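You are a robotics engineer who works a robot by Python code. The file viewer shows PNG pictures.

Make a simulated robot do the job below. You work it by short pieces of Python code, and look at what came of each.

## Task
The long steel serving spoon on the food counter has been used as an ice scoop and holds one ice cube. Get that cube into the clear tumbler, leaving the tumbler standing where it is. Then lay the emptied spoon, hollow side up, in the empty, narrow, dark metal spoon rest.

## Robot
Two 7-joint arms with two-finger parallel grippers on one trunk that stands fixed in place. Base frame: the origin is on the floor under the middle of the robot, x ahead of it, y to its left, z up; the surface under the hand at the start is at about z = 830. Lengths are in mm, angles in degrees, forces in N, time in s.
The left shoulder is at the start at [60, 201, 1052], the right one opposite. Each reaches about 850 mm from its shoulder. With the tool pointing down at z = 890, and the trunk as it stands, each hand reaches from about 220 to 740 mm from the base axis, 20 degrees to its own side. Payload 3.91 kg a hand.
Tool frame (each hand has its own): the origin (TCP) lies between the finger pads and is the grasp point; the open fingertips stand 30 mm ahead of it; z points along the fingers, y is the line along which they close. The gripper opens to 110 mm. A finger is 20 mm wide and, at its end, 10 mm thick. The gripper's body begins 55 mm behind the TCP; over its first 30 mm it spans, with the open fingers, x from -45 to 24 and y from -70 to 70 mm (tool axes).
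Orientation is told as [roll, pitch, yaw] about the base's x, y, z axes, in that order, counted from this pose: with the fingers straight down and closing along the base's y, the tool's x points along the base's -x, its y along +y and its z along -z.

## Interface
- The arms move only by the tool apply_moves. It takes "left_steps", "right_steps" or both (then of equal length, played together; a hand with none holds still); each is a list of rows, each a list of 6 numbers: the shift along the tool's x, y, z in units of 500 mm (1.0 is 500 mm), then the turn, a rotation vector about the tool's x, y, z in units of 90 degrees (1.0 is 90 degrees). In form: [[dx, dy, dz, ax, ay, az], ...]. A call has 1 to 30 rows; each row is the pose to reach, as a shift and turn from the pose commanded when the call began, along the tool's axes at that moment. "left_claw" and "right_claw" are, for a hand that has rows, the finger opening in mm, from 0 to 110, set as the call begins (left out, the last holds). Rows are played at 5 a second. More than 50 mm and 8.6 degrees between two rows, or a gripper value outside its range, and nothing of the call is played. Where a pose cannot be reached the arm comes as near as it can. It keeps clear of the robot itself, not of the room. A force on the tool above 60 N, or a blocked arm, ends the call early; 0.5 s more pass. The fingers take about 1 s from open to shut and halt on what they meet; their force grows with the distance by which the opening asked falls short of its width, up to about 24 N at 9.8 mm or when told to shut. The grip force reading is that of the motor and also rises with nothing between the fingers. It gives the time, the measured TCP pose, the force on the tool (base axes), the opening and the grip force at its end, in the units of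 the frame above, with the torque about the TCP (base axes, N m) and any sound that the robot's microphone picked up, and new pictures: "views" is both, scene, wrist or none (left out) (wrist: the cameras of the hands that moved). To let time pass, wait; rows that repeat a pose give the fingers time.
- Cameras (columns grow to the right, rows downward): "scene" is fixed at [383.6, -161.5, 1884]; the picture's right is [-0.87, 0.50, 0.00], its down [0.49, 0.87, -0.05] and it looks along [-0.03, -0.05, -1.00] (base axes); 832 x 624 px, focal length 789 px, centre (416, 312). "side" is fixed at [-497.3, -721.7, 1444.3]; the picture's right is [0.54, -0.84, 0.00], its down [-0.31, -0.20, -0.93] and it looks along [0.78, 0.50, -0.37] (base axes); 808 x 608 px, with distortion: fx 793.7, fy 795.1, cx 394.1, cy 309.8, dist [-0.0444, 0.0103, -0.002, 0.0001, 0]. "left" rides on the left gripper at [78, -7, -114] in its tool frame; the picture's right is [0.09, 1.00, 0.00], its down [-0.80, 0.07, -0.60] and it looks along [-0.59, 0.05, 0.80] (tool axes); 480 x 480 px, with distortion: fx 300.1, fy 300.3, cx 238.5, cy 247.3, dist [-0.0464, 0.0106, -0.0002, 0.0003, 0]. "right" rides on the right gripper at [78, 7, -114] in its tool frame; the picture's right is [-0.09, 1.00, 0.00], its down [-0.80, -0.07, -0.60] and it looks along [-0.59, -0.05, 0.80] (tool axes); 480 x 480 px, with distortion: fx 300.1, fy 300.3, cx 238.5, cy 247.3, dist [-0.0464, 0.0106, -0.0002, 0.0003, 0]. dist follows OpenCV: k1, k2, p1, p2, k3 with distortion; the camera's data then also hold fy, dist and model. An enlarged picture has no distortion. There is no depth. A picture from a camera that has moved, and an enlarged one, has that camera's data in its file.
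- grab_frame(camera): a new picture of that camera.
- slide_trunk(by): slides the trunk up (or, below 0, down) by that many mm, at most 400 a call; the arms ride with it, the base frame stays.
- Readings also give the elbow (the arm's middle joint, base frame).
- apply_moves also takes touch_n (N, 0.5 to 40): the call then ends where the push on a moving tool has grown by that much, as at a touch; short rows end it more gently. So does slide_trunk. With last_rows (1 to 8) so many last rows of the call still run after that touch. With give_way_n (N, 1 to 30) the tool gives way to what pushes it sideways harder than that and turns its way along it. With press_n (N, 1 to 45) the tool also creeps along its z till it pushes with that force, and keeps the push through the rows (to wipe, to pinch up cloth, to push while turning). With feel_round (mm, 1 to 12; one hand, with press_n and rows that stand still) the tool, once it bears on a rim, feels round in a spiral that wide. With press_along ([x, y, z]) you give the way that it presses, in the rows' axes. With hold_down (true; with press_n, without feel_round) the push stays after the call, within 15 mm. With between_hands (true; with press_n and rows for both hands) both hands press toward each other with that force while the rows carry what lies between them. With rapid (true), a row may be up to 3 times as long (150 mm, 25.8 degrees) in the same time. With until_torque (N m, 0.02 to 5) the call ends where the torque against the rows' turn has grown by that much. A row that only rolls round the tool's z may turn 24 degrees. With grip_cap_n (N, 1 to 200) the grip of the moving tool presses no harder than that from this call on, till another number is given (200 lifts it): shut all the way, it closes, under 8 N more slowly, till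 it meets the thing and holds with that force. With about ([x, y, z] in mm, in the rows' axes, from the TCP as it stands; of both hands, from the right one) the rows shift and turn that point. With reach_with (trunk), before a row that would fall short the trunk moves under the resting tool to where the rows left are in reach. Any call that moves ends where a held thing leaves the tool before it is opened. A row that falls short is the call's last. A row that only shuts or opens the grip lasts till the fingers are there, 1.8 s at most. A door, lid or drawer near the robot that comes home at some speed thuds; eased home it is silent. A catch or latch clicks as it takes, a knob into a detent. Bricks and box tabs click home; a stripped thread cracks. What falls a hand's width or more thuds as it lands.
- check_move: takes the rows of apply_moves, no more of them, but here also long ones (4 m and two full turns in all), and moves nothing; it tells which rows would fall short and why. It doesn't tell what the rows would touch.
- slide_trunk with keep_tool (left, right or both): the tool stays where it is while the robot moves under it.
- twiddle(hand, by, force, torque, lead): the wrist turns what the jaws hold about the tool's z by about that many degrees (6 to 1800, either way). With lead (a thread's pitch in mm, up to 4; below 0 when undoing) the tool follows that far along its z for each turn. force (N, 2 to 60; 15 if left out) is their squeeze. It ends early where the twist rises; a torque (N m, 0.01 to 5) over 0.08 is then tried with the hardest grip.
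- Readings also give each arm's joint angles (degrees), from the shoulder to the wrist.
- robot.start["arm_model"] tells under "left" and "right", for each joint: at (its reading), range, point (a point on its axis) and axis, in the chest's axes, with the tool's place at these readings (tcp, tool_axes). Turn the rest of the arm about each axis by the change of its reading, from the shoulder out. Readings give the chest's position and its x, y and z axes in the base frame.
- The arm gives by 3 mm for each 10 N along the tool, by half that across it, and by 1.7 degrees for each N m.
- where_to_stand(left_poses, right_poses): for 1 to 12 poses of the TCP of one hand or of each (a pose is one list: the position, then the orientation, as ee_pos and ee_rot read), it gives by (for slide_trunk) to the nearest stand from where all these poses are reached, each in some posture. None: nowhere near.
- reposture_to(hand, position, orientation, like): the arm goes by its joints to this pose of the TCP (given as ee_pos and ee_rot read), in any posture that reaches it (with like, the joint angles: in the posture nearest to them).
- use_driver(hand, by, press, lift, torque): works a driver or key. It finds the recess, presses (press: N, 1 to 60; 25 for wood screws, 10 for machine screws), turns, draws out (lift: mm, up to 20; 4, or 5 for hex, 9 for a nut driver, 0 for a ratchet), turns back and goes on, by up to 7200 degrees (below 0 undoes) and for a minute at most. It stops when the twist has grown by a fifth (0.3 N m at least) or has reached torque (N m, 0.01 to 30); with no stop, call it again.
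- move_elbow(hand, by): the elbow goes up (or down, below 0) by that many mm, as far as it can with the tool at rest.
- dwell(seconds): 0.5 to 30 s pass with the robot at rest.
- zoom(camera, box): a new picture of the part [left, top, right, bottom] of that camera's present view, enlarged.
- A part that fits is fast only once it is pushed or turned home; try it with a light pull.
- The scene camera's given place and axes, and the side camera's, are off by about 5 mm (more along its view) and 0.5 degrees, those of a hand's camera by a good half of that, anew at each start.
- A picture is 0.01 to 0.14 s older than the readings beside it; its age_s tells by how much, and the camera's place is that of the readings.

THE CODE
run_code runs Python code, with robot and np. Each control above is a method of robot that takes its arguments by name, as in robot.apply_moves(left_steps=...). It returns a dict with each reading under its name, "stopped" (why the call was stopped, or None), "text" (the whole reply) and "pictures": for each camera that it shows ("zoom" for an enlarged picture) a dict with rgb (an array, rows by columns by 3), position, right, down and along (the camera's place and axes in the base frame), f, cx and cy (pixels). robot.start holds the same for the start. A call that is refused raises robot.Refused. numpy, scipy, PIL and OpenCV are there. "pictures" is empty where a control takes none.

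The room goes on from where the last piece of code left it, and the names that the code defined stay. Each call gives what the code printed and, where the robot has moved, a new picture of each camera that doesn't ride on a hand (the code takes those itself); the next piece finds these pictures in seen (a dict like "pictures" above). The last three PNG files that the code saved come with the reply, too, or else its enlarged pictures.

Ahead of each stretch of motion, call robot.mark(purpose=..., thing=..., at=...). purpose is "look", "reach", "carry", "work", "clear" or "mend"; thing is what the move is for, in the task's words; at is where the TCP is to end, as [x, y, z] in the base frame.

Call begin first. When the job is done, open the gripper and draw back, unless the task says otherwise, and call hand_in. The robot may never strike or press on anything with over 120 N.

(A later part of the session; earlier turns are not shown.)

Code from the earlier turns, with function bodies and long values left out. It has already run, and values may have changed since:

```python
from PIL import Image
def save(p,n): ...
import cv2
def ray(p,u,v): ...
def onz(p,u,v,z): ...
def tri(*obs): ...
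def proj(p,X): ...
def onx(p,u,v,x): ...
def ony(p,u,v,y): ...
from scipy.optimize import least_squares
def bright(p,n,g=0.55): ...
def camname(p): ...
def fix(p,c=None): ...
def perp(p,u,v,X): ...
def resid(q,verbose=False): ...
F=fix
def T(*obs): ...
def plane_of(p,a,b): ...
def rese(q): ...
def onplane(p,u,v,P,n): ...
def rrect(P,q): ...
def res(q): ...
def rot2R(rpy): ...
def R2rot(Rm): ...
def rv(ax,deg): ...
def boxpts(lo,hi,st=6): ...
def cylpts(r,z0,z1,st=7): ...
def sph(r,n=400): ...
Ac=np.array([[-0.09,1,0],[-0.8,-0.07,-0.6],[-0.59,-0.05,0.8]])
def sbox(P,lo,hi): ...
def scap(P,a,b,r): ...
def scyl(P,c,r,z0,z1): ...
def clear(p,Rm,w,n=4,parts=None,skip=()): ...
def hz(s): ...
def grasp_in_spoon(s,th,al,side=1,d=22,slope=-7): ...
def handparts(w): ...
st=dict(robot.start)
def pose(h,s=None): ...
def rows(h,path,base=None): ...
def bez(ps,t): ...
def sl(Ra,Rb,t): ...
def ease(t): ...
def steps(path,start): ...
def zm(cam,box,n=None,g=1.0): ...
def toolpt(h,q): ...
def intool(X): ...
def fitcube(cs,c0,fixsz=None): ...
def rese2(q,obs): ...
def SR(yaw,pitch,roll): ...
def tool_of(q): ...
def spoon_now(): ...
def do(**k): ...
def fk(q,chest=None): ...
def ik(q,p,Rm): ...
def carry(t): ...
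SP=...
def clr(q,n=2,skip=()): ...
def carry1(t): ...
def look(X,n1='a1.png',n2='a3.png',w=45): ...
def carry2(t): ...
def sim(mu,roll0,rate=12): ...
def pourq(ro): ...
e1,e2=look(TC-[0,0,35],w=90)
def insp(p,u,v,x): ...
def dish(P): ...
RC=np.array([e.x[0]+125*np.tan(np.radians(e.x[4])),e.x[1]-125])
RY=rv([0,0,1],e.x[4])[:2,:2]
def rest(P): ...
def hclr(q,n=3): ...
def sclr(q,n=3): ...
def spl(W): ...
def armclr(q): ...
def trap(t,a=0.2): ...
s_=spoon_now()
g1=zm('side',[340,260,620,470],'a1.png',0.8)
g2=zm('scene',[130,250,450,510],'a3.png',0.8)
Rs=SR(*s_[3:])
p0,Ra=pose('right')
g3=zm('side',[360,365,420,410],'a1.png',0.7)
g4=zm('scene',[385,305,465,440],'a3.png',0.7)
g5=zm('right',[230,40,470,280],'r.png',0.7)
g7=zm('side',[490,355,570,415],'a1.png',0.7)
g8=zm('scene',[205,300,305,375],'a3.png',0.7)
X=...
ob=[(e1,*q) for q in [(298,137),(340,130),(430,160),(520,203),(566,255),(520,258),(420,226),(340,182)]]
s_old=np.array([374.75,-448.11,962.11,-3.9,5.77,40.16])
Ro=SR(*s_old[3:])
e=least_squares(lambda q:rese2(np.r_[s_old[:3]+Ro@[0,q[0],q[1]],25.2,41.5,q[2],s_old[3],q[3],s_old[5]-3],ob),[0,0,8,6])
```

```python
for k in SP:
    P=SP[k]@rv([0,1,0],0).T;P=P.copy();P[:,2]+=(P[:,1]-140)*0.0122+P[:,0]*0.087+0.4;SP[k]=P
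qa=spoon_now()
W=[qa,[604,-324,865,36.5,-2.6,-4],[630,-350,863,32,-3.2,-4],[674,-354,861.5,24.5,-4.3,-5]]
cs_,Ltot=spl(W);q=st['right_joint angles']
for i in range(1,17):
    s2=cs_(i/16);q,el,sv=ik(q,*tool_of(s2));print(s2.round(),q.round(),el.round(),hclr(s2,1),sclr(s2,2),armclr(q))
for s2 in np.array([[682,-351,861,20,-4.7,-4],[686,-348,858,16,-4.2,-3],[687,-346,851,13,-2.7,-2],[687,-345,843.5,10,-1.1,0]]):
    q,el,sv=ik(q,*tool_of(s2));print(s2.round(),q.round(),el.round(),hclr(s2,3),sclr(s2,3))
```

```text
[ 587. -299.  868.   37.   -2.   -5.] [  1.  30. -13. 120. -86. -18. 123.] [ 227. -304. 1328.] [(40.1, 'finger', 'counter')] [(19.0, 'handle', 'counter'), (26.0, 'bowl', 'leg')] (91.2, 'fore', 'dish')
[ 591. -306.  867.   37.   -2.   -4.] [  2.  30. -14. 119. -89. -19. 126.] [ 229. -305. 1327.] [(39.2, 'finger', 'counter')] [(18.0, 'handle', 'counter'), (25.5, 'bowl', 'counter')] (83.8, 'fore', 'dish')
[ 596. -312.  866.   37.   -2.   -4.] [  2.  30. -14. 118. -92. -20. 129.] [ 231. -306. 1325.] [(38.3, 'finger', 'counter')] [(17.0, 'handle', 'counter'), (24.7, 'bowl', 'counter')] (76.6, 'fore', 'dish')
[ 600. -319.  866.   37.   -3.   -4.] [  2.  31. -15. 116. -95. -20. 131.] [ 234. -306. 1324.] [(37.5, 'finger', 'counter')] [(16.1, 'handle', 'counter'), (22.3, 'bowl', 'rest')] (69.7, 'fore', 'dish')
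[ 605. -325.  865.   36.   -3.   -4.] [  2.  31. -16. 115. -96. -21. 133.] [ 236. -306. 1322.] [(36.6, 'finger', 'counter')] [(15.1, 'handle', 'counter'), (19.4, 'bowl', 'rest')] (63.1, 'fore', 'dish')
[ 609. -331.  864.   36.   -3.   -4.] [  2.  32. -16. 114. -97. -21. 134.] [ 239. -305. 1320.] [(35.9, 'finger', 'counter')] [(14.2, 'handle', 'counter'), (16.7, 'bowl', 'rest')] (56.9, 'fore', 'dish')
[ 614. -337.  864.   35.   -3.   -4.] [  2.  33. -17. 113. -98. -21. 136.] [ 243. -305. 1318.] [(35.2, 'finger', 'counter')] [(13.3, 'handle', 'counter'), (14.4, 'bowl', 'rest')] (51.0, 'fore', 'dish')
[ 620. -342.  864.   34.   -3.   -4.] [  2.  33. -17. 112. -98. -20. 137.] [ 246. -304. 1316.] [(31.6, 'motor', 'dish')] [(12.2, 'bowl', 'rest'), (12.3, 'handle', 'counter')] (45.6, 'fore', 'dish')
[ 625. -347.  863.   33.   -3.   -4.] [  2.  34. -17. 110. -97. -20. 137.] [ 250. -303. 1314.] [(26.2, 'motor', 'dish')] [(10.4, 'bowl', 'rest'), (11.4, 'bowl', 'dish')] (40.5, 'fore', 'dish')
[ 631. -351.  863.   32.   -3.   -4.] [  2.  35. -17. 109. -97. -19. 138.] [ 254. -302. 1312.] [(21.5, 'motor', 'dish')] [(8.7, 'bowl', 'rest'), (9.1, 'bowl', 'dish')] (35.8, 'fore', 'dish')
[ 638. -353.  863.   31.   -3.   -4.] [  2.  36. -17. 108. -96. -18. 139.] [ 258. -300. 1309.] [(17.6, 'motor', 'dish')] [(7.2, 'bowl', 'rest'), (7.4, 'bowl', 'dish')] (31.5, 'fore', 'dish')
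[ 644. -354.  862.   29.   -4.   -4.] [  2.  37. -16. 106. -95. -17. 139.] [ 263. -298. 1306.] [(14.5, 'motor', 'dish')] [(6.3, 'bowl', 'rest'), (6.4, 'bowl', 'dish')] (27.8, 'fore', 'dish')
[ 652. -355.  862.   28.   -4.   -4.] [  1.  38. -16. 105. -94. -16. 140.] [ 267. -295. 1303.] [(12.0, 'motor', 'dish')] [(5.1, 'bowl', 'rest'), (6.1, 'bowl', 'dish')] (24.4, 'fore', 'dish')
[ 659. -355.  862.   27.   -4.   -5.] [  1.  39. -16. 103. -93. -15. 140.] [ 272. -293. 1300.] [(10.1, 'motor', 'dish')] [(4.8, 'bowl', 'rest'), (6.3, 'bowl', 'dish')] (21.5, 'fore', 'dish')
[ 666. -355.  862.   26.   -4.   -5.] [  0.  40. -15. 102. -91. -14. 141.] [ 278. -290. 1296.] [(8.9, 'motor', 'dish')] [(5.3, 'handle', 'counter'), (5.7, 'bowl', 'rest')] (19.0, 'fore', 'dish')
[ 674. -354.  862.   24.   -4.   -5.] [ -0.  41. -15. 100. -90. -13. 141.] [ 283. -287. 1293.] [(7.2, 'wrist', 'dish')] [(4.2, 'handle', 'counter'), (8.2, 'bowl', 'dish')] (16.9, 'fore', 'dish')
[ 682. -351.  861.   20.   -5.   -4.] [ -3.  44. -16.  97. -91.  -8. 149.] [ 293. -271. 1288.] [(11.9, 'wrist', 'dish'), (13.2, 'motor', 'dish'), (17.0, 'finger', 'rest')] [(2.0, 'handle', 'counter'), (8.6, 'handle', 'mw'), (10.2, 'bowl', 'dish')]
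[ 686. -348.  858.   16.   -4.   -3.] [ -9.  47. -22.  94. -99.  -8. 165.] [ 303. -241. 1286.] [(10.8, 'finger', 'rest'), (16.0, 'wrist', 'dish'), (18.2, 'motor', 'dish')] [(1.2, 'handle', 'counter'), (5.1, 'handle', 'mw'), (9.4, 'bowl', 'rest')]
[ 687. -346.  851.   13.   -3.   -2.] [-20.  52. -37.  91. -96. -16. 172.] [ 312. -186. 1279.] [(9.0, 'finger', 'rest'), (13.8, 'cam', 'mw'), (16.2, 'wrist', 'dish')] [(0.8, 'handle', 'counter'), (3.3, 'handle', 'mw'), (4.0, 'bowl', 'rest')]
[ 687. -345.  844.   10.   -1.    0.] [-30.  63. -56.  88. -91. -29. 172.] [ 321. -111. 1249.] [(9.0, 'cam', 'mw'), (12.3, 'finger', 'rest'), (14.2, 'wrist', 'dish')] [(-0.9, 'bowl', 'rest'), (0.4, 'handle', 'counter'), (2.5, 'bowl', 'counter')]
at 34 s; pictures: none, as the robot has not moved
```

```python
tail=np.array([[682,-351,861,20,-4.7,-4],[686,-348,858,16,-4.2,-3],[687,-346,851,13,-2.7,-2],[687,-345,843.5,10,-1.1,0]])
ch0=list(st['chest position'])
for dz in (0,50,80):
    q=st['right_joint angles']
    for k in range(1,9):
        st['chest position']=[ch0[0],ch0[1],ch0[2]+dz*k/8];q,el,sv=ik(q,*tool_of(qa))
    print('dz',dz,q.round(),el.round())
    seq=[cs_(i/16) for i in range(1,17)];c2_,_=spl(np.r_[[seq[-1]],tail]);seq+=[c2_(i/12) for i in range(1,13)]
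    for i,s2 in enumerate(seq):
        q,el,sv=ik(q,*tool_of(s2))
        if i%3==0: print('  ',s2.round(),q.round(),el.round(),round(sv,3),armclr(q))
st['chest position']=ch0
print(robot.check_move(right_steps=rows('right',[tool_of(s) for s in seq]))['text'])
```

```text
dz 0 [  1.  29. -13. 121. -82. -18. 120.] [ 226. -302. 1330.]
   [ 587. -299.  868.   37.   -2.   -5.] [  1.  30. -13. 120. -86. -18. 123.] [ 227. -304. 1328.] 0.056 (91.2, 'fore', 'dish')
   [ 600. -319.  866.   37.   -3.   -4.] [  2.  31. -15. 116. -95. -20. 131.] [ 234. -306. 1324.] 0.064 (69.7, 'fore', 'dish')
   [ 614. -337.  864.   35.   -3.   -4.] [  2.  33. -17. 113. -98. -21. 136.] [ 243. -305. 1318.] 0.069 (51.0, 'fore', 'dish')
   [ 631. -351.  863.   32.   -3.   -4.] [  2.  35. -17. 109. -97. -19. 138.] [ 254. -302. 1312.] 0.066 (35.8, 'fore', 'dish')
   [ 652. -355.  862.   28.   -4.   -4.] [  1.  38. -16. 105. -94. -16. 140.] [ 267. -295. 1303.] 0.056 (24.4, 'fore', 'dish')
   [ 674. -354.  862.   24.   -4.   -5.] [ -0.  41. -15. 100. -90. -13. 141.] [ 283. -286. 1293.] 0.044 (16.9, 'fore', 'dish')
   [ 681. -351.  861.   21.   -5.   -4.] [ -3.  43. -15.  98. -91.  -8. 147.] [ 292. -274. 1289.] 0.029 (20.8, 'fore', 'dish')
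   [ 686. -348.  859.   16.   -4.   -3.] [ -9.  46. -21.  94. -98.  -8. 163.] [ 302. -244. 1286.] 0.034 (25.4, 'fore', 'dish')
   [ 687. -346.  851.   13.   -3.   -2.] [-20.  52. -37.  91. -96. -16. 172.] [ 312. -186. 1279.] 0.06 (25.9, 'fore', 'dish')
   [ 687. -345.  844.   10.   -1.   -0.] [-30.  64. -57.  88. -90. -30. 172.] [ 322. -108. 1247.] 0.102 (24.0, 'fore', 'dish')
dz 50 [  0.  39. -18. 121. -65. -25. 102.] [ 272. -290. 1351.]
   [ 587. -299.  868.   37.   -2.   -5.] [  1.  39. -17. 120. -68. -25. 104.] [ 272. -295. 1349.] 0.08 (91.3, 'fore', 'dish')
   [ 600. -319.  866.   37.   -3.   -4.] [  4.  39. -16. 116. -76. -24. 111.] [ 274. -305. 1343.] 0.075 (69.7, 'fore', 'dish')
   [ 614. -337.  864.   35.   -3.   -4.] [  6.  41. -16. 112. -80. -23. 116.] [ 279. -308. 1338.] 0.073 (51.1, 'fore', 'dish')
   [ 631. -351.  863.   32.   -3.   -4.] [  6.  42. -16. 108. -78. -21. 118.] [ 287. -306. 1331.] 0.069 (35.8, 'fore', 'dish')
   [ 652. -355.  862.   28.   -4.   -4.] [  4.  45. -15. 104. -74. -19. 118.] [ 299. -298. 1322.] 0.065 (24.5, 'fore', 'dish')
   [ 674. -354.  862.   24.   -4.   -5.] [  2.  48. -16.  99. -68. -16. 118.] [ 312. -284. 1313.] 0.064 (16.9, 'fore', 'dish')
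   [ 681. -351.  861.   21.   -5.   -4.] [ -2.  50. -18.  97. -61. -13. 118.] [ 321. -265. 1309.] 0.065 (20.9, 'fore', 'dish')
   [ 686. -348.  859.   16.   -4.   -3.] [ -5.  52. -18.  93. -57.  -9. 121.] [ 327. -250. 1305.] 0.067 (25.4, 'fore', 'dish')
   [ 687. -346.  851.   13.   -3.   -2.] [ -3.  54. -15.  91. -57.  -4. 123.] [ 332. -254. 1298.] 0.066 (26.0, 'fore', 'dish')
   [ 687. -345.  844.   10.   -1.   -0.] [  1.  54.  -8.  87. -57.   3. 124.] [ 335. -270. 1288.] 0.07 (24.0, 'fore', 'dish')
dz 80 [  0.  45. -19. 120. -59. -30.  96.] [ 298. -283. 1359.]
   [ 587. -299.  868.   37.   -2.   -5.] [  2.  45. -19. 118. -62. -29.  98.] [ 298. -288. 1357.] 0.097 (91.3, 'fore', 'dish')
   [ 600. -319.  866.   37.   -3.   -4.] [  5.  45. -18. 115. -69. -27. 103.] [ 298. -300. 1352.] 0.089 (69.7, 'fore', 'dish')
   [ 614. -337.  864.   35.   -3.   -4.] [  6.  46. -17. 111. -72. -26. 108.] [ 301. -305. 1347.] 0.085 (51.1, 'fore', 'dish')
   [ 631. -351.  863.   32.   -3.   -4.] [  6.  47. -17. 107. -70. -24. 110.] [ 308. -303. 1340.] 0.082 (35.8, 'fore', 'dish')
   [ 652. -355.  862.   28.   -4.   -4.] [  4.  50. -17. 103. -66. -22. 111.] [ 318. -293. 1332.] 0.08 (24.5, 'fore', 'dish')
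   [ 674. -354.  862.   24.   -4.   -5.] [  2.  53. -17.  98. -60. -19. 111.] [ 330. -278. 1322.] 0.081 (16.9, 'fore', 'dish')
   [ 681. -351.  861.   21.   -5.   -4.] [ -2.  55. -19.  95. -54. -16. 112.] [ 337. -258. 1319.] 0.084 (20.9, 'fore', 'dish')
   [ 686. -348.  859.   16.   -4.   -3.] [ -5.  57. -20.  92. -49. -12. 114.] [ 343. -242. 1315.] 0.088 (25.4, 'fore', 'dish')
   [ 687. -346.  851.   13.   -3.   -2.] [ -4.  58. -18.  89. -48.  -8. 116.] [ 347. -242. 1309.] 0.087 (26.0, 'fore', 'dish')
   [ 687. -345.  844.   10.   -1.   -0.] [ -2.  59. -13.  86. -48.  -2. 118.] [ 349. -253. 1302.] 0.086 (24.0, 'fore', 'dish')
every row is in reach
at 34 s; pictures: scene, side
```

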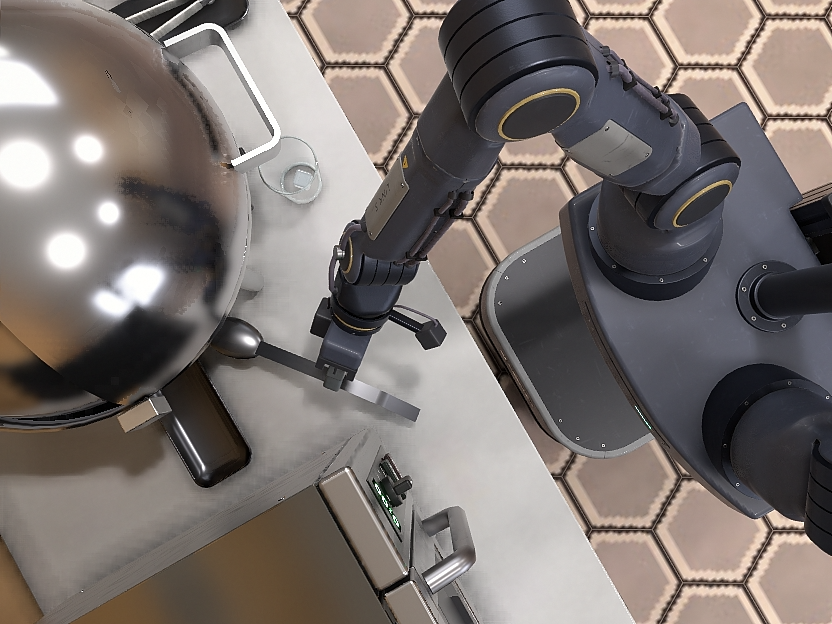

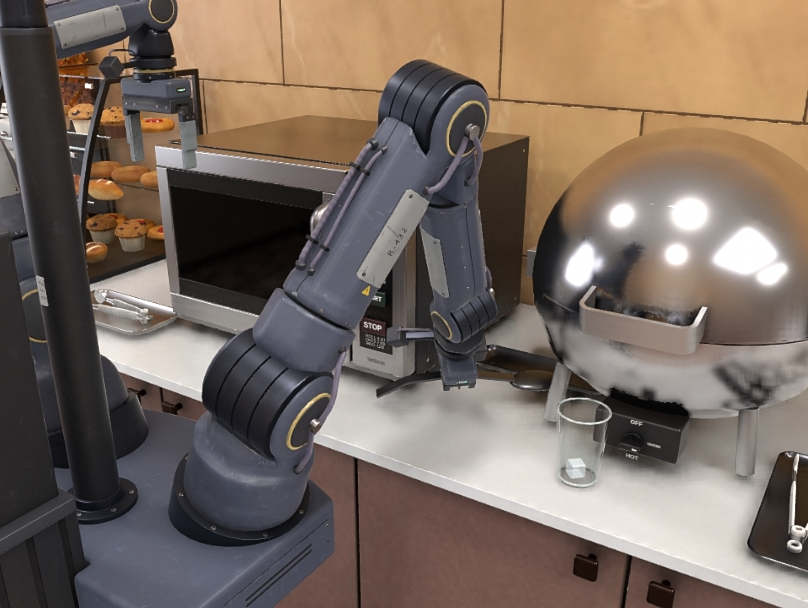

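```python
robot.mark(purpose='carry',thing='emptied spoon to the spoon rest',at=[float(v) for v in tool_of(tail[-1])[0]])
r=robot.slide_trunk(by=75,keep_tool='right');st.update(r);print(r['stopped'],r['right_joint angles'],r['chest position'])
qa=spoon_now();print(qa)
W=[qa,[604,-323,865.5,36.5,-2.6,-4],[630,-346,863.5,32,-3.2,-4],[672,-350,862,24.5,-4.2,-5]]
cs_,Ltot=spl(W);N=24;Q=[cs_(trap(i/N,0.12)) for i in range(1,N+1)];path=[tool_of(q) for q in Q]
print([clr(q,1)[0] for q in Q[1::2]],hclr(Q[-1]),steps(path,pose('right')))
assert min(clr(q,1)[0][0] for q in Q)>4
r=do(right_steps=rows('right',path),touch_n=3,views='wrist')
g0=r['pictures']['right'];g0['name']='right';bright(g0,'r.png',0.7)
s_=spoon_now();print(s_,Q[-1])
h1=zm('side',[400,280,640,460],'a1.png',0.7);h2=zm('scene',[130,310,400,510],'a3.png',0.7)
```

```text
None [0.8, 43.4, -18.0, 119.9, -59.3, -28.2, 96.3] [1.3, -0.0, 1127.2]
[ 584.88 -292.5   867.06   36.93   -2.23   -4.89]
[(18.7, 'handle', 'counter'), (17.8, 'handle', 'counter'), (16.8, 'handle', 'counter'), (15.7, 'handle', 'counter'), (14.3, 'handle', 'counter'), (12.7, 'bowl', 'rest'), (9.8, 'bowl', 'rest'), (7.6, 'bowl', 'rest'), (5.8, 'bowl', 'rest'), (5.2, 'bowl', 'rest'), (5.7, 'handle', 'counter'), (5.2, 'handle', 'counter')] [(11.1, 'wrist', 'dish'), (11.8, 'motor', 'dish'), (17.9, 'flange', 'dish')] (np.float64(7.3), np.float64(0.9))
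time: 41.3
right_ee_pos: [595.6, -228.1, 894.0]
right_ee_rot: [41.9, -5.4, -63.2]
right_ft_force: [-1.0, -0.3, -0.6]
right_moment: [0.07, 0.06, -0.03]
right_width: 7.0
right_gripper_force: 17.8
right_joint angles: [1.6, 50.9, -16.4, 99.7, -59.6, -18.4, 110.2]
right_elbow: [325.9, -282.4, 1326.0]
right joints allow a turn about the tool's z of: [260.0, -350.0]
chest position: [1.6, -0.4, 1126.0]
[ 671.47 -349.96  864.18   24.73   -4.22   -5.16] [ 672.  -350.   862.    24.5   -4.2   -5. ]
at 41 s; pictures: scene, side, r.png, a1.png, a3.png
```

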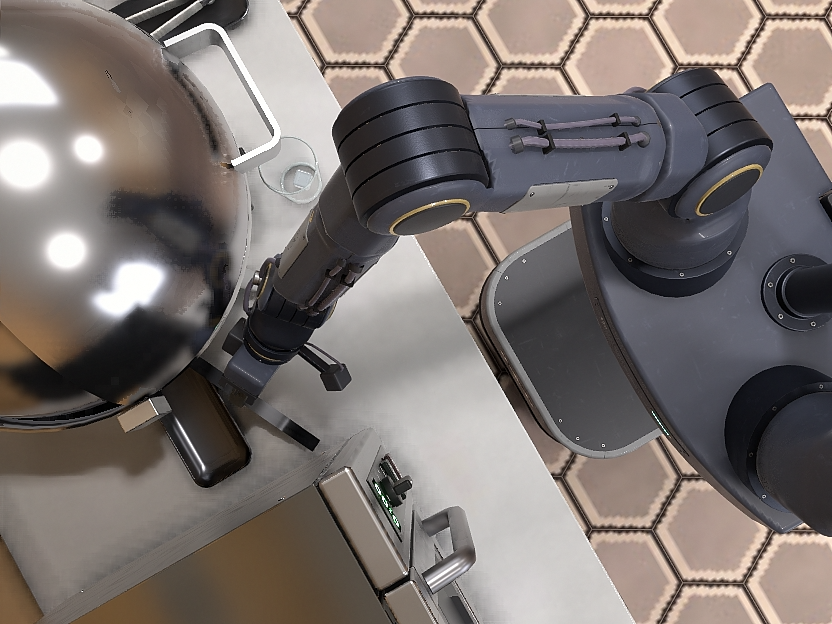

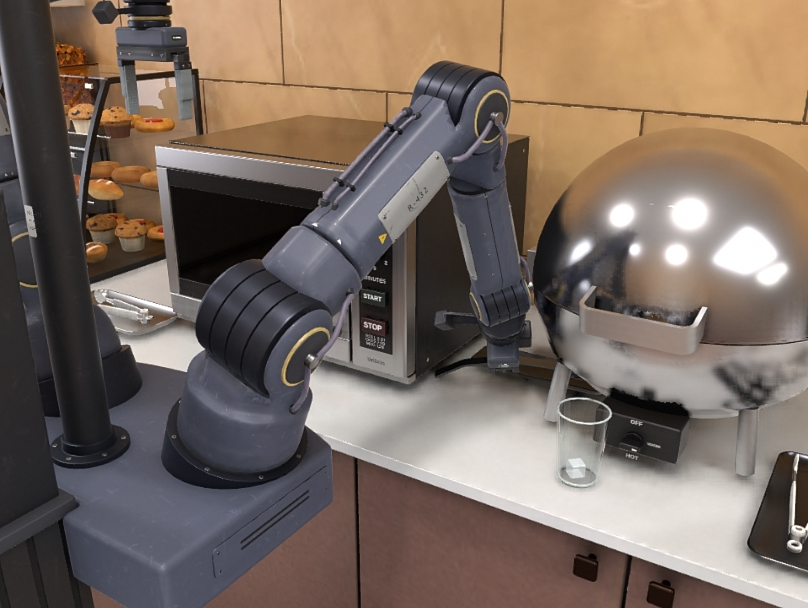

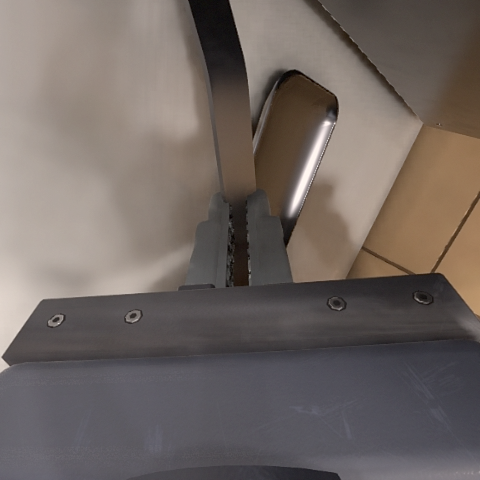

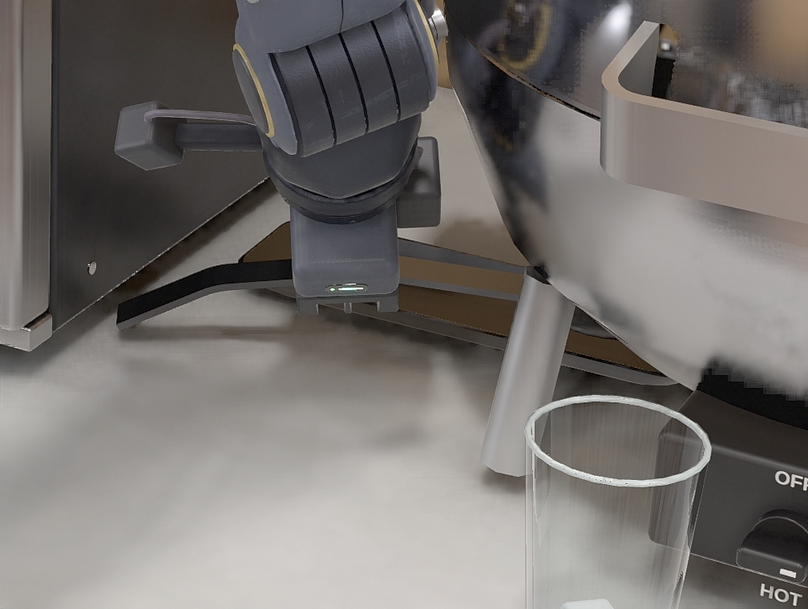

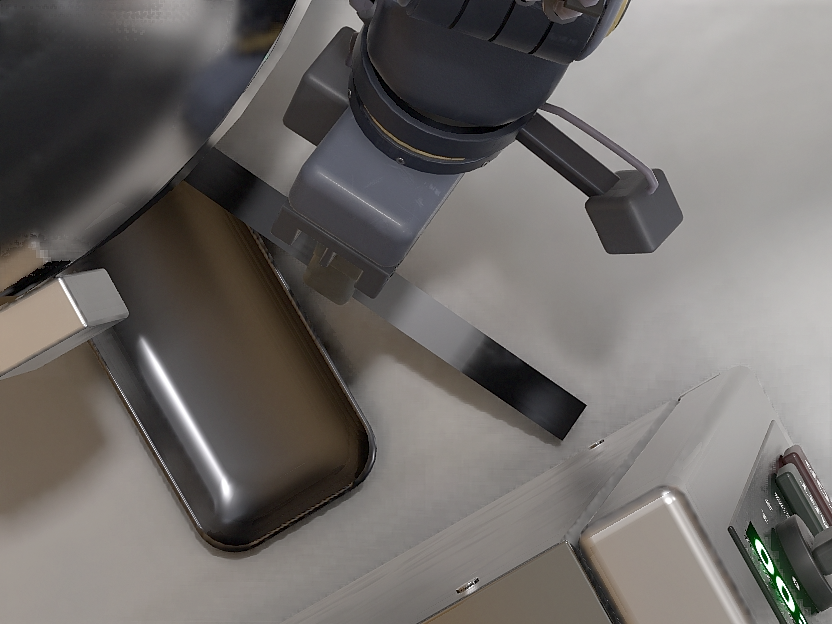

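```python
h3=zm('side',[415,345,485,397],'a1.png',0.55);h4=zm('scene',[280,410,360,470],'a3.png',0.7);h5=zm('right',[220,0,440,220],'r.png',0.6)
Rs=SR(*s_[3:])
for P in ([-8.1,256.2,-1.9],[9.5,256.6,-0.2]):
    X=Rs@P+s_[:3];print(X,proj(F(h3),X),proj(F(h4),X))
im=np.array(Image.open('r.png'))
a=np.linspace(0,np.pi/2,6)
out=[[sx*(24.2+18*np.cos(t)),107+18*np.sin(t)] for sx in(-1,1) for t in a]+[[sx*42.2,y] for sx in(-1,1) for y in range(-100,101,20)]
for P in [np.r_[RC+RY@np.array(o),845.6] for o in out]+[[x,-105.8,847.5] for x in range(560,850,20)]:
    u_,v_=proj(F(h5),P);cv2.circle(im,(int(round(u_)),int(round(v_))),1,(255,0,0),-1)
Image.fromarray(im).save('r.png')
```

```text
[ 557.49 -121.37  842.7 ] [231.07 360.37] [410.55 325.94]
[ 573.01 -113.52  845.94] [238.11 288.76] [329.4  446.71]
at 41 s; pictures: a1.png, a3.png, r.png
```

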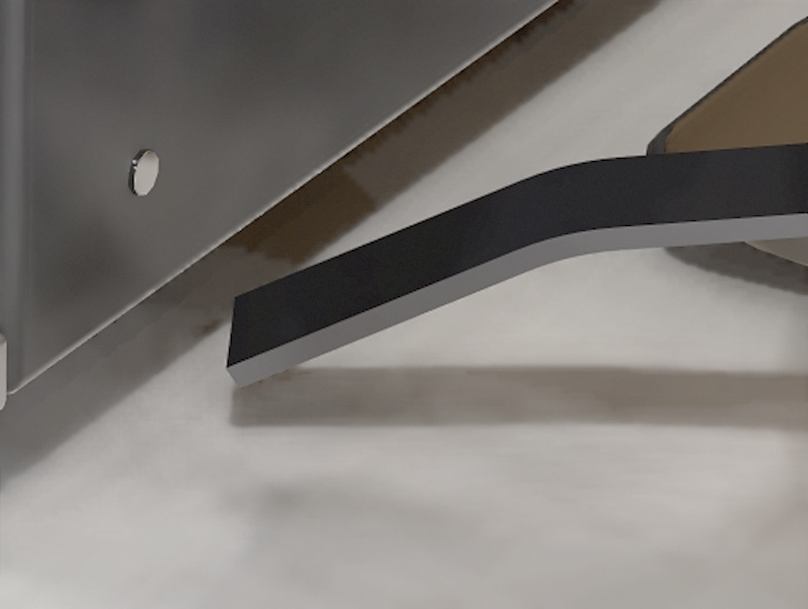

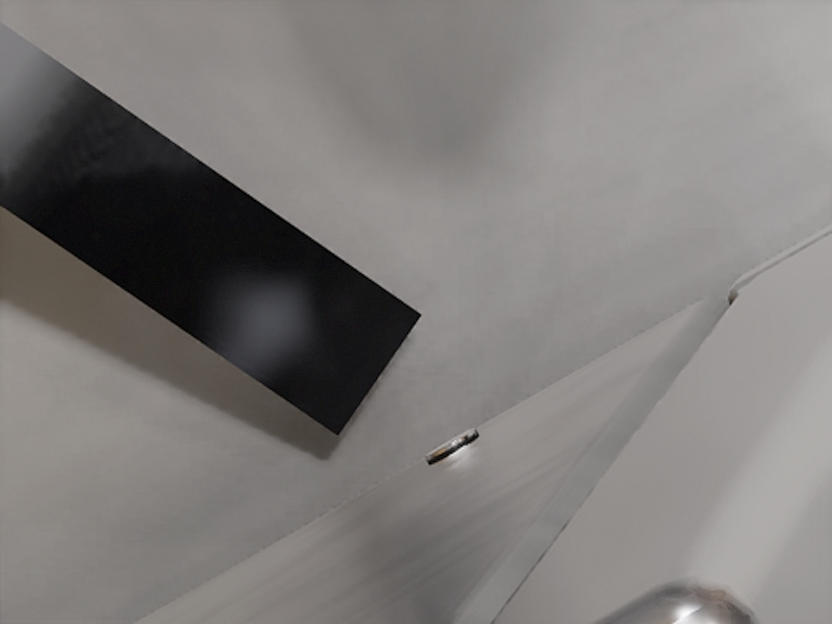

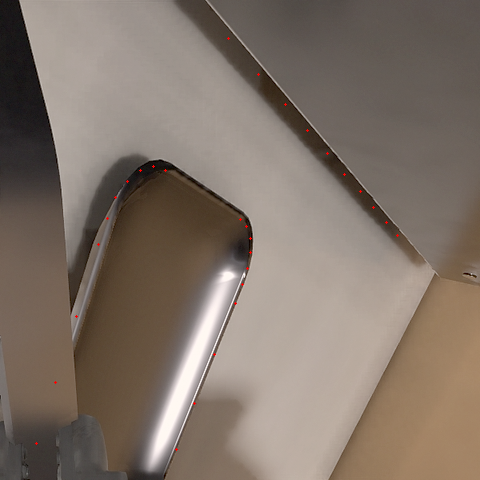

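```python
XN,_=T((h3,227,370),(h4,421,315));XF,_2=T((h3,235,297),(h4,339,435));print(XN,_,XF,_2)
dX=((XN-(Rs@[-8.1,256.2,-1.9]+s_[:3]))+(XF-(Rs@[9.5,256.6,-0.2]+s_[:3])))/2;print(dX)
print('mw edge',[ony(F(h3),*q,-105.8).round(1) for q in [(20,388),(555,2)]],[onz(F(h4),*q,847.5).round(1) for q in [(135,622),(700,303)]])
print('hand cam edge',[ony(F(h5),*q,-105.8).round(1) for q in [(206,0),(330,146),(435,270)]], 'rest end',[onz(F(h5),*q,845.6).round(1) for q in [(175,165),(240,208)]])
qa=s_.copy();qa[:3]+=dX
W=[qa,[679,-350,859,21.5,-4.35,-3],[685,-349,857,17,-3.95,-1],[687,-347,851,13,-2.65,0],[687,-346,847,10,-1.8,1]]
cs_,Ltot=spl(W)
for i in range(1,15):
    s2=cs_(i/14);print(s2.round(1),hclr(s2,2),sclr(s2,4))
```

```text
[ 555.7 -121.9  842.2] [0.1, 0.1] [ 571.2 -114.2  845.6] [0.1, 0.1]
[-1.8  -0.61 -0.42]
mw edge [array([ 523.5, -105.8,  848.5]), array([ 686.5, -105.8,  847.8])] [array([ 604.2, -106.8,  847.5]), array([ 524.1, -106.3,  847.5])]
hand cam edge [array([ 642.2, -105.8,  850.7]), array([ 732.2, -105.8,  851.5]), array([ 901.6, -105.8,  852.8])] rest end [array([ 659.2, -138.1,  845.6]), array([ 701.2, -136.9,  845.6])]
[ 672.1 -350.4  862.3   24.    -4.3   -4.6] [(11.4, 'wrist', 'dish'), (11.9, 'motor', 'dish')] [(5.2, 'handle', 'counter'), (8.2, 'bowl', 'rest'), (9.0, 'bowl', 'dish'), (9.5, 'handle', 'mw')]
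[ 674.6 -350.3  861.    23.3   -4.3   -4.1] [(10.7, 'wrist', 'dish'), (12.2, 'motor', 'dish')] [(3.6, 'handle', 'counter'), (8.4, 'bowl', 'rest'), (9.4, 'handle', 'mw'), (10.3, 'bowl', 'dish')]
[ 676.9 -350.1  859.8   22.4   -4.3   -3.6] [(10.3, 'wrist', 'dish'), (12.6, 'motor', 'dish')] [(2.4, 'handle', 'counter'), (9.3, 'bowl', 'rest'), (9.5, 'handle', 'mw'), (11.4, 'bowl', 'dish')]
[ 679.  -350.   859.    21.5   -4.4   -3. ] [(10.1, 'wrist', 'dish'), (13.1, 'motor', 'dish')] [(1.5, 'handle', 'counter'), (9.6, 'handle', 'mw'), (9.7, 'bowl', 'rest'), (12.3, 'bowl', 'dish')]
[ 680.9 -349.8  858.5   20.4   -4.3   -2.4] [(10.3, 'wrist', 'dish'), (13.6, 'motor', 'dish')] [(1.1, 'handle', 'counter'), (9.1, 'handle', 'mw'), (9.4, 'bowl', 'rest'), (12.8, 'bowl', 'dish')]
[ 682.6 -349.6  858.2   19.3   -4.3   -1.9] [(10.6, 'wrist', 'dish'), (14.3, 'motor', 'dish')] [(1.0, 'handle', 'counter'), (8.2, 'handle', 'mw'), (9.1, 'bowl', 'rest'), (13.3, 'bowl', 'dish')]
[ 684.  -349.4  857.7   18.1   -4.1   -1.4] [(11.1, 'wrist', 'dish'), (12.7, 'finger', 'rest')] [(1.1, 'handle', 'counter'), (7.4, 'handle', 'mw'), (8.8, 'bowl', 'rest'), (13.9, 'bowl', 'dish')]
[ 685.1 -348.9  856.9   16.9   -3.9   -1. ] [(11.4, 'finger', 'rest'), (11.6, 'wrist', 'dish')] [(1.3, 'handle', 'counter'), (6.4, 'handle', 'mw'), (8.1, 'bowl', 'rest'), (14.9, 'bowl', 'dish')]
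[ 686.  -348.4  855.5   15.7   -3.6   -0.6] [(9.9, 'finger', 'rest'), (12.1, 'wrist', 'dish')] [(1.3, 'handle', 'counter'), (5.4, 'handle', 'mw'), (7.0, 'bowl', 'rest'), (14.2, 'bowl', 'counter')]
[ 686.6 -347.8  853.7   14.6   -3.2   -0.4] [(9.0, 'finger', 'rest'), (12.5, 'wrist', 'dish')] [(1.2, 'handle', 'counter'), (4.8, 'handle', 'mw'), (5.6, 'bowl', 'rest'), (12.5, 'bowl', 'counter')]
[ 686.9 -347.2  851.8   13.5   -2.8   -0.1] [(9.2, 'finger', 'rest'), (12.9, 'wrist', 'dish')] [(1.1, 'handle', 'counter'), (4.0, 'bowl', 'rest'), (4.1, 'handle', 'mw'), (10.7, 'bowl', 'counter')]
[ 687.1 -346.7  850.    12.4   -2.4    0.2] [(10.3, 'finger', 'rest'), (12.3, 'cam', 'mw')] [(1.0, 'handle', 'counter'), (2.8, 'bowl', 'rest'), (3.6, 'handle', 'mw'), (9.0, 'bowl', 'counter')]
[ 687.1 -346.3  848.5   11.2   -2.1    0.6] [(9.9, 'cam', 'mw'), (12.0, 'finger', 'rest')] [(0.9, 'handle', 'counter'), (1.8, 'bowl', 'rest'), (2.9, 'handle', 'mw'), (7.5, 'bowl', 'counter')]
[ 687.  -346.   847.    10.    -1.8    1. ] [(7.7, 'cam', 'mw'), (13.7, 'finger', 'rest')] [(0.8, 'bowl', 'rest'), (0.8, 'handle', 'counter'), (2.4, 'handle', 'mw'), (6.0, 'bowl', 'counter')]
at 41 s; pictures: none, as the robot has not moved
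```

```python
N=18;Q=[cs_(trap(i/N,0.15)) for i in range(1,N+1)];path=[tool_of(q) for q in Q]
robot.mark(purpose='carry',thing='emptied spoon into the spoon rest',at=[float(v) for v in path[-1][0]])
r=do(right_steps=rows('right',path,base=tool_of(qa)),touch_n=3,views='wrist')
g0=r['pictures']['right'];g0['name']='right';bright(g0,'r.png',0.7)
s_=spoon_now();print(s_,Q[-1]);qcmd=Q[-1]
i1=zm('side',[430,300,640,430],'a1.png',0.55);i2=zm('scene',[130,340,350,510],'a3.png',0.7)
```

```text
time: 45.2
right_ee_pos: [649.9, -208.3, 885.2]
right_ee_rot: [35.7, -2.6, -77.7]
right_ft_force: [-0.5, -0.8, -0.8]
right_moment: [0.07, 0.05, 0.0]
right_width: 7.0
right_gripper_force: 17.9
right_joint angles: [-1.1, 57.1, -10.8, 85.9, -50.9, 1.4, 119.2]
right_elbow: [344.2, -260.1, 1304.6]
right joints allow a turn about the tool's z of: [180.0, -320.0]
chest position: [1.7, -0.1, 1126.0]
[ 687.88 -344.75  847.3    10.12   -1.65    1.13] [ 687.  -346.   847.    10.    -1.8    1. ]
at 45 s; pictures: scene, side, r.png, a1.png, a3.png
```

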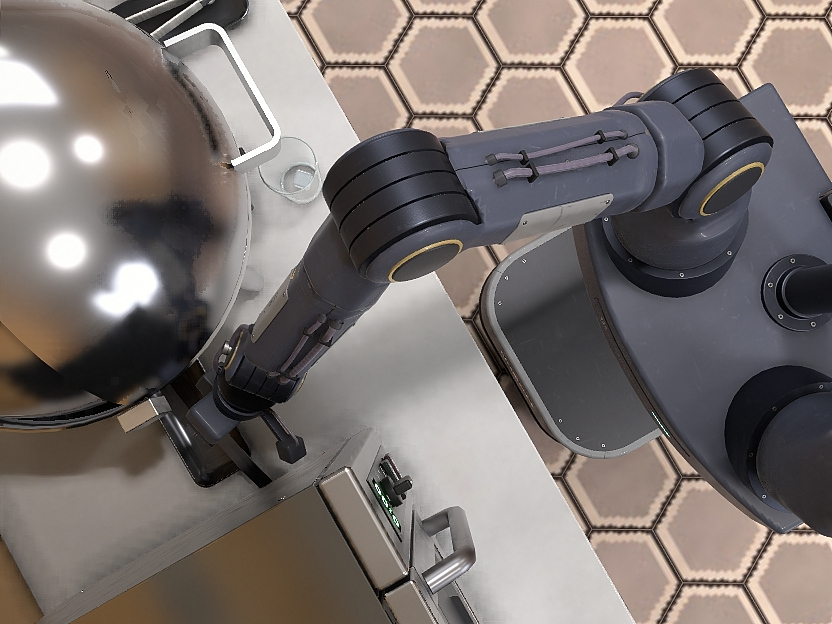

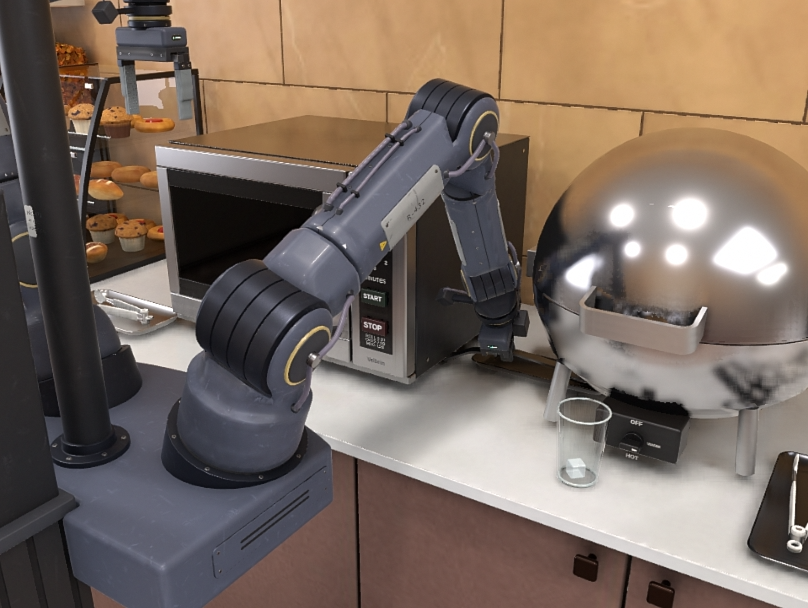

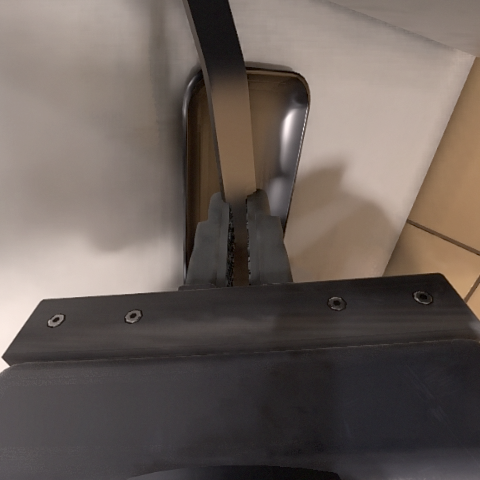

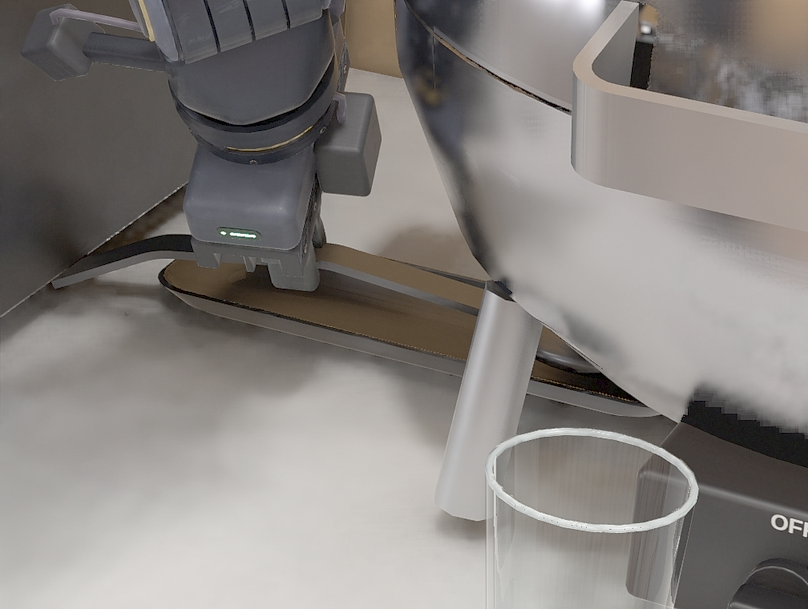

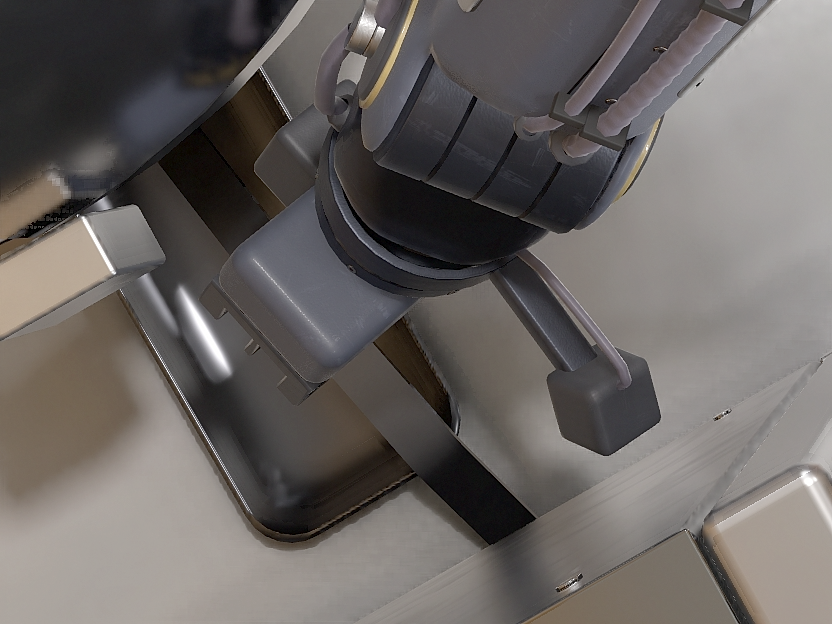

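```python
qa=qcmd+0.4*(s_-qcmd)
qb=np.array([688,-344.5,842.3,7.5,-0.85,1.0])
print(hclr(qb),sclr(qb,4))
path=[tool_of(qa+(qb-qa)*ease(i/6)) for i in range(1,7)]
robot.mark(purpose='carry',thing='emptied spoon into the spoon rest',at=[float(v) for v in path[-1][0]])
r=do(right_steps=rows('right',path+path[-1:]*2,base=tool_of(qa)),touch_n=3)
s_=spoon_now();print(s_,qb);qcmd=qb
j1=zm('side',[435,320,525,385],'a1.png',0.5);j2=zm('side',[555,365,635,425],'a3.png',0.55);j3=zm('right',[200,160,280,240],'a2.png',0.7)
```

```text
[(3.9, 'cam', 'mw'), (15.8, 'wrist', 'dish'), (17.3, 'finger', 'rest')] [(-0.9, 'bowl', 'rest'), (0.3, 'handle', 'counter'), (1.4, 'bowl', 'counter'), (1.7, 'handle', 'mw')]
time: 47.0
right_ee_pos: [658.2, -206.0, 882.5]
right_ee_rot: [35.8, -1.9, -80.4]
right_ft_force: [0.1, 0.7, -0.3]
right_mean force: [-0.16, -0.08, -0.03]
right_moment: [0.02, 0.0, 0.06]
right_width: 7.0
right_gripper_force: 17.9
right_joint angles: [-2.0, 58.5, -11.5, 83.9, -48.9, 2.4, 120.7]
right_elbow: [349.5, -249.8, 1295.8]
right joints allow a turn about the tool's z of: [170.0, -320.0]
chest position: [1.7, -0.1, 1126.0]
[ 689.7  -343.6   842.89    7.42   -0.95    1.06] [ 688.   -344.5   842.3     7.5    -0.85    1.  ]
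at 47 s; pictures: scene, side, a1.png, a3.png, a2.png
```

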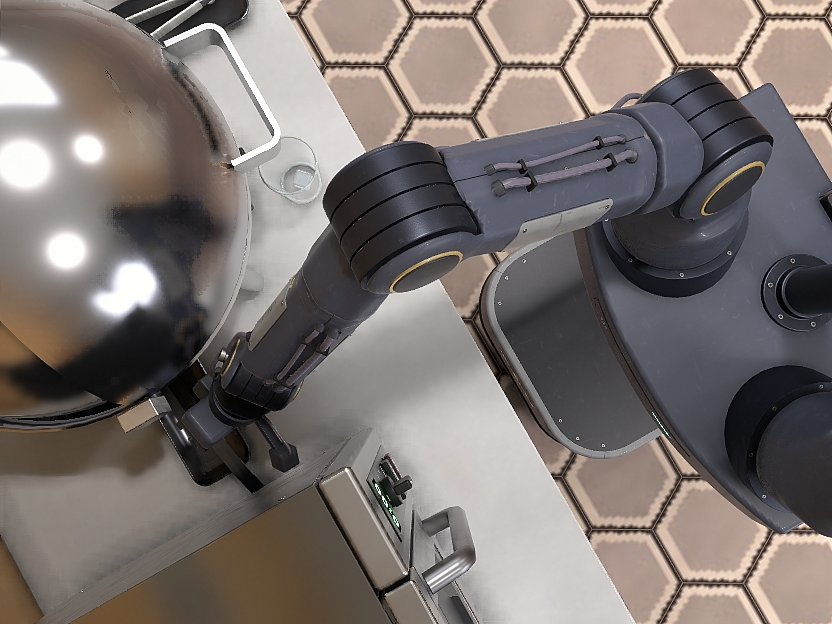

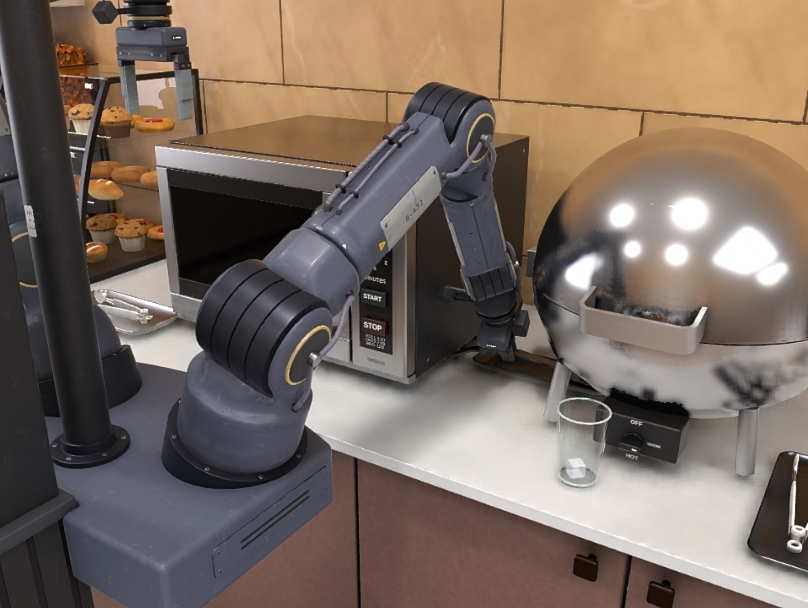

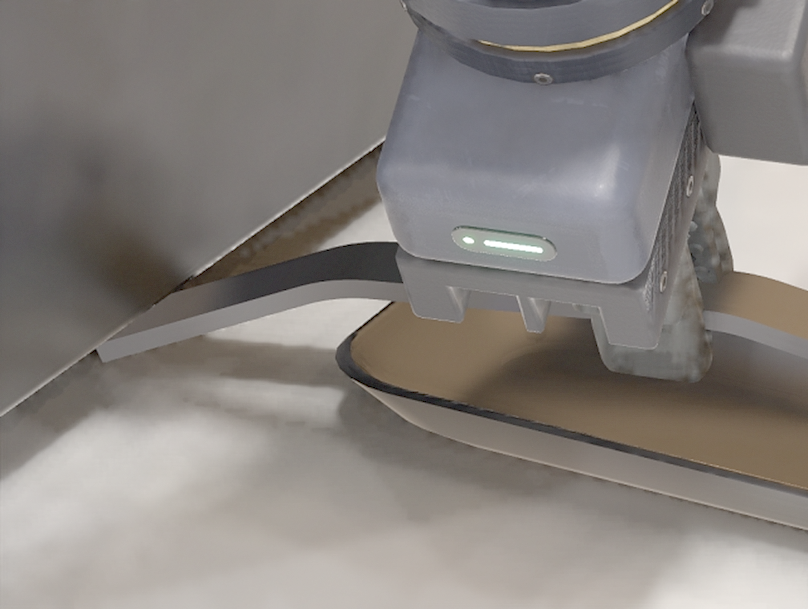

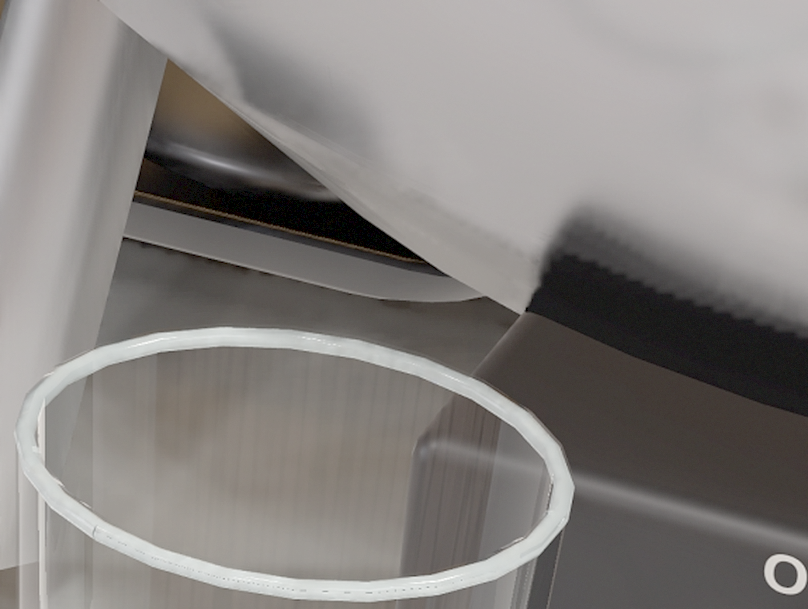

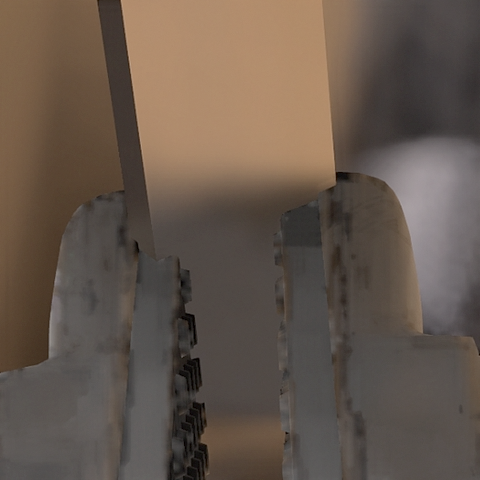

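```python
p0,Ra=pose('right');zt_=Ra[:,2]
Pe=np.array([440,-228,1060.])
N=18;path=[(bez([p0,p0-110*zt_,Pe],ease(i/N)),Ra) for i in range(1,N+1)]
H28=handparts(28);print([clear(p,Rm,28,1,H28)[0] for p,Rm in [(p0,Ra)]+path[::2]],clear(p0,Ra,28,3,H28),steps(path,(p0,Ra)))
q=st['right_joint angles']
for i,(p,Rm) in enumerate(path):
    q,el,sv=ik(q,p,Rm)
    if i%4==1: print(q.round(),el.round(),armclr(q))
full=[(p0,Ra)]*4+path
t=robot.check_move(right_steps=rows('right',full))['text'];print(t)
assert 'every row' in t and min(clear(p,Rm,28,1,H28)[0][0] for p,Rm in path)>2
robot.mark(purpose='clear',thing='spoon in the spoon rest',at=[float(v) for v in Pe])
r=do(right_steps=rows('right',full),right_claw=28,views='wrist')
g0=r['pictures']['right'];g0['name']='right';bright(g0,'r.png',0.7)
k1=zm('side',[430,310,660,500],'a1.png',0.6);k2=zm('scene',[120,340,320,510],'a3.png',0.65)
```

```text
[(2.5, 'cam', 'mw'), (2.7, 'cam', 'mw'), (3.7, 'cam', 'mw'), (5.7, 'cam', 'mw'), (8.5, 'cam', 'mw'), (12.0, 'cam', 'mw'), (28.7, 'cam', 'mw'), (58.5, 'motor', 'dish'), (79.3, 'finger', 'dish'), (88.6, 'finger', 'dish')] [(2.5, 'cam', 'mw'), (9.2, 'finger', 'rest'), (13.8, 'finger', 'counter')] (np.float64(24.3), np.float64(0.0))
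[ -2.  58. -12.  85. -49.   3. 121.] [ 345. -252. 1301.] (27.5, 'fore', 'dish')
[ -6.  49. -14.  95. -49.   1. 121.] [ 314. -253. 1344.] (44.0, 'fore', 'dish')
[-12.  35. -19. 109. -49.   1. 121.] [ 248. -259. 1401.] (90.6, 'fore', 'dish')
[-17.  18. -22. 123. -50.   6. 121.] [ 158. -282. 1439.] (142.1, 'fore', 'mw')
[-19.   9. -21. 129. -50.  11. 119.] [ 107. -300. 1446.] (174.3, 'fore', 'mw')
every row is in reach
time: 52.4
right_ee_pos: [439.9, -228.2, 1060.1]
right_ee_rot: [35.7, -1.9, -80.4]
right_ft_force: [-0.1, -0.2, -0.8]
right_moment: [-0.03, 0.01, -0.01]
right_width: 28.2
right_gripper_force: 0.0
right_joint angles: [-17.7, 8.1, -20.2, 129.0, -51.4, 10.9, 119.9]
right_elbow: [105.8, -305.4, 1443.2]
right joints allow a turn about the tool's z of: [170.0, -310.0]
chest position: [1.9, -0.2, 1127.3]
at 52 s; pictures: scene, side, r.png, a1.png, a3.png
```

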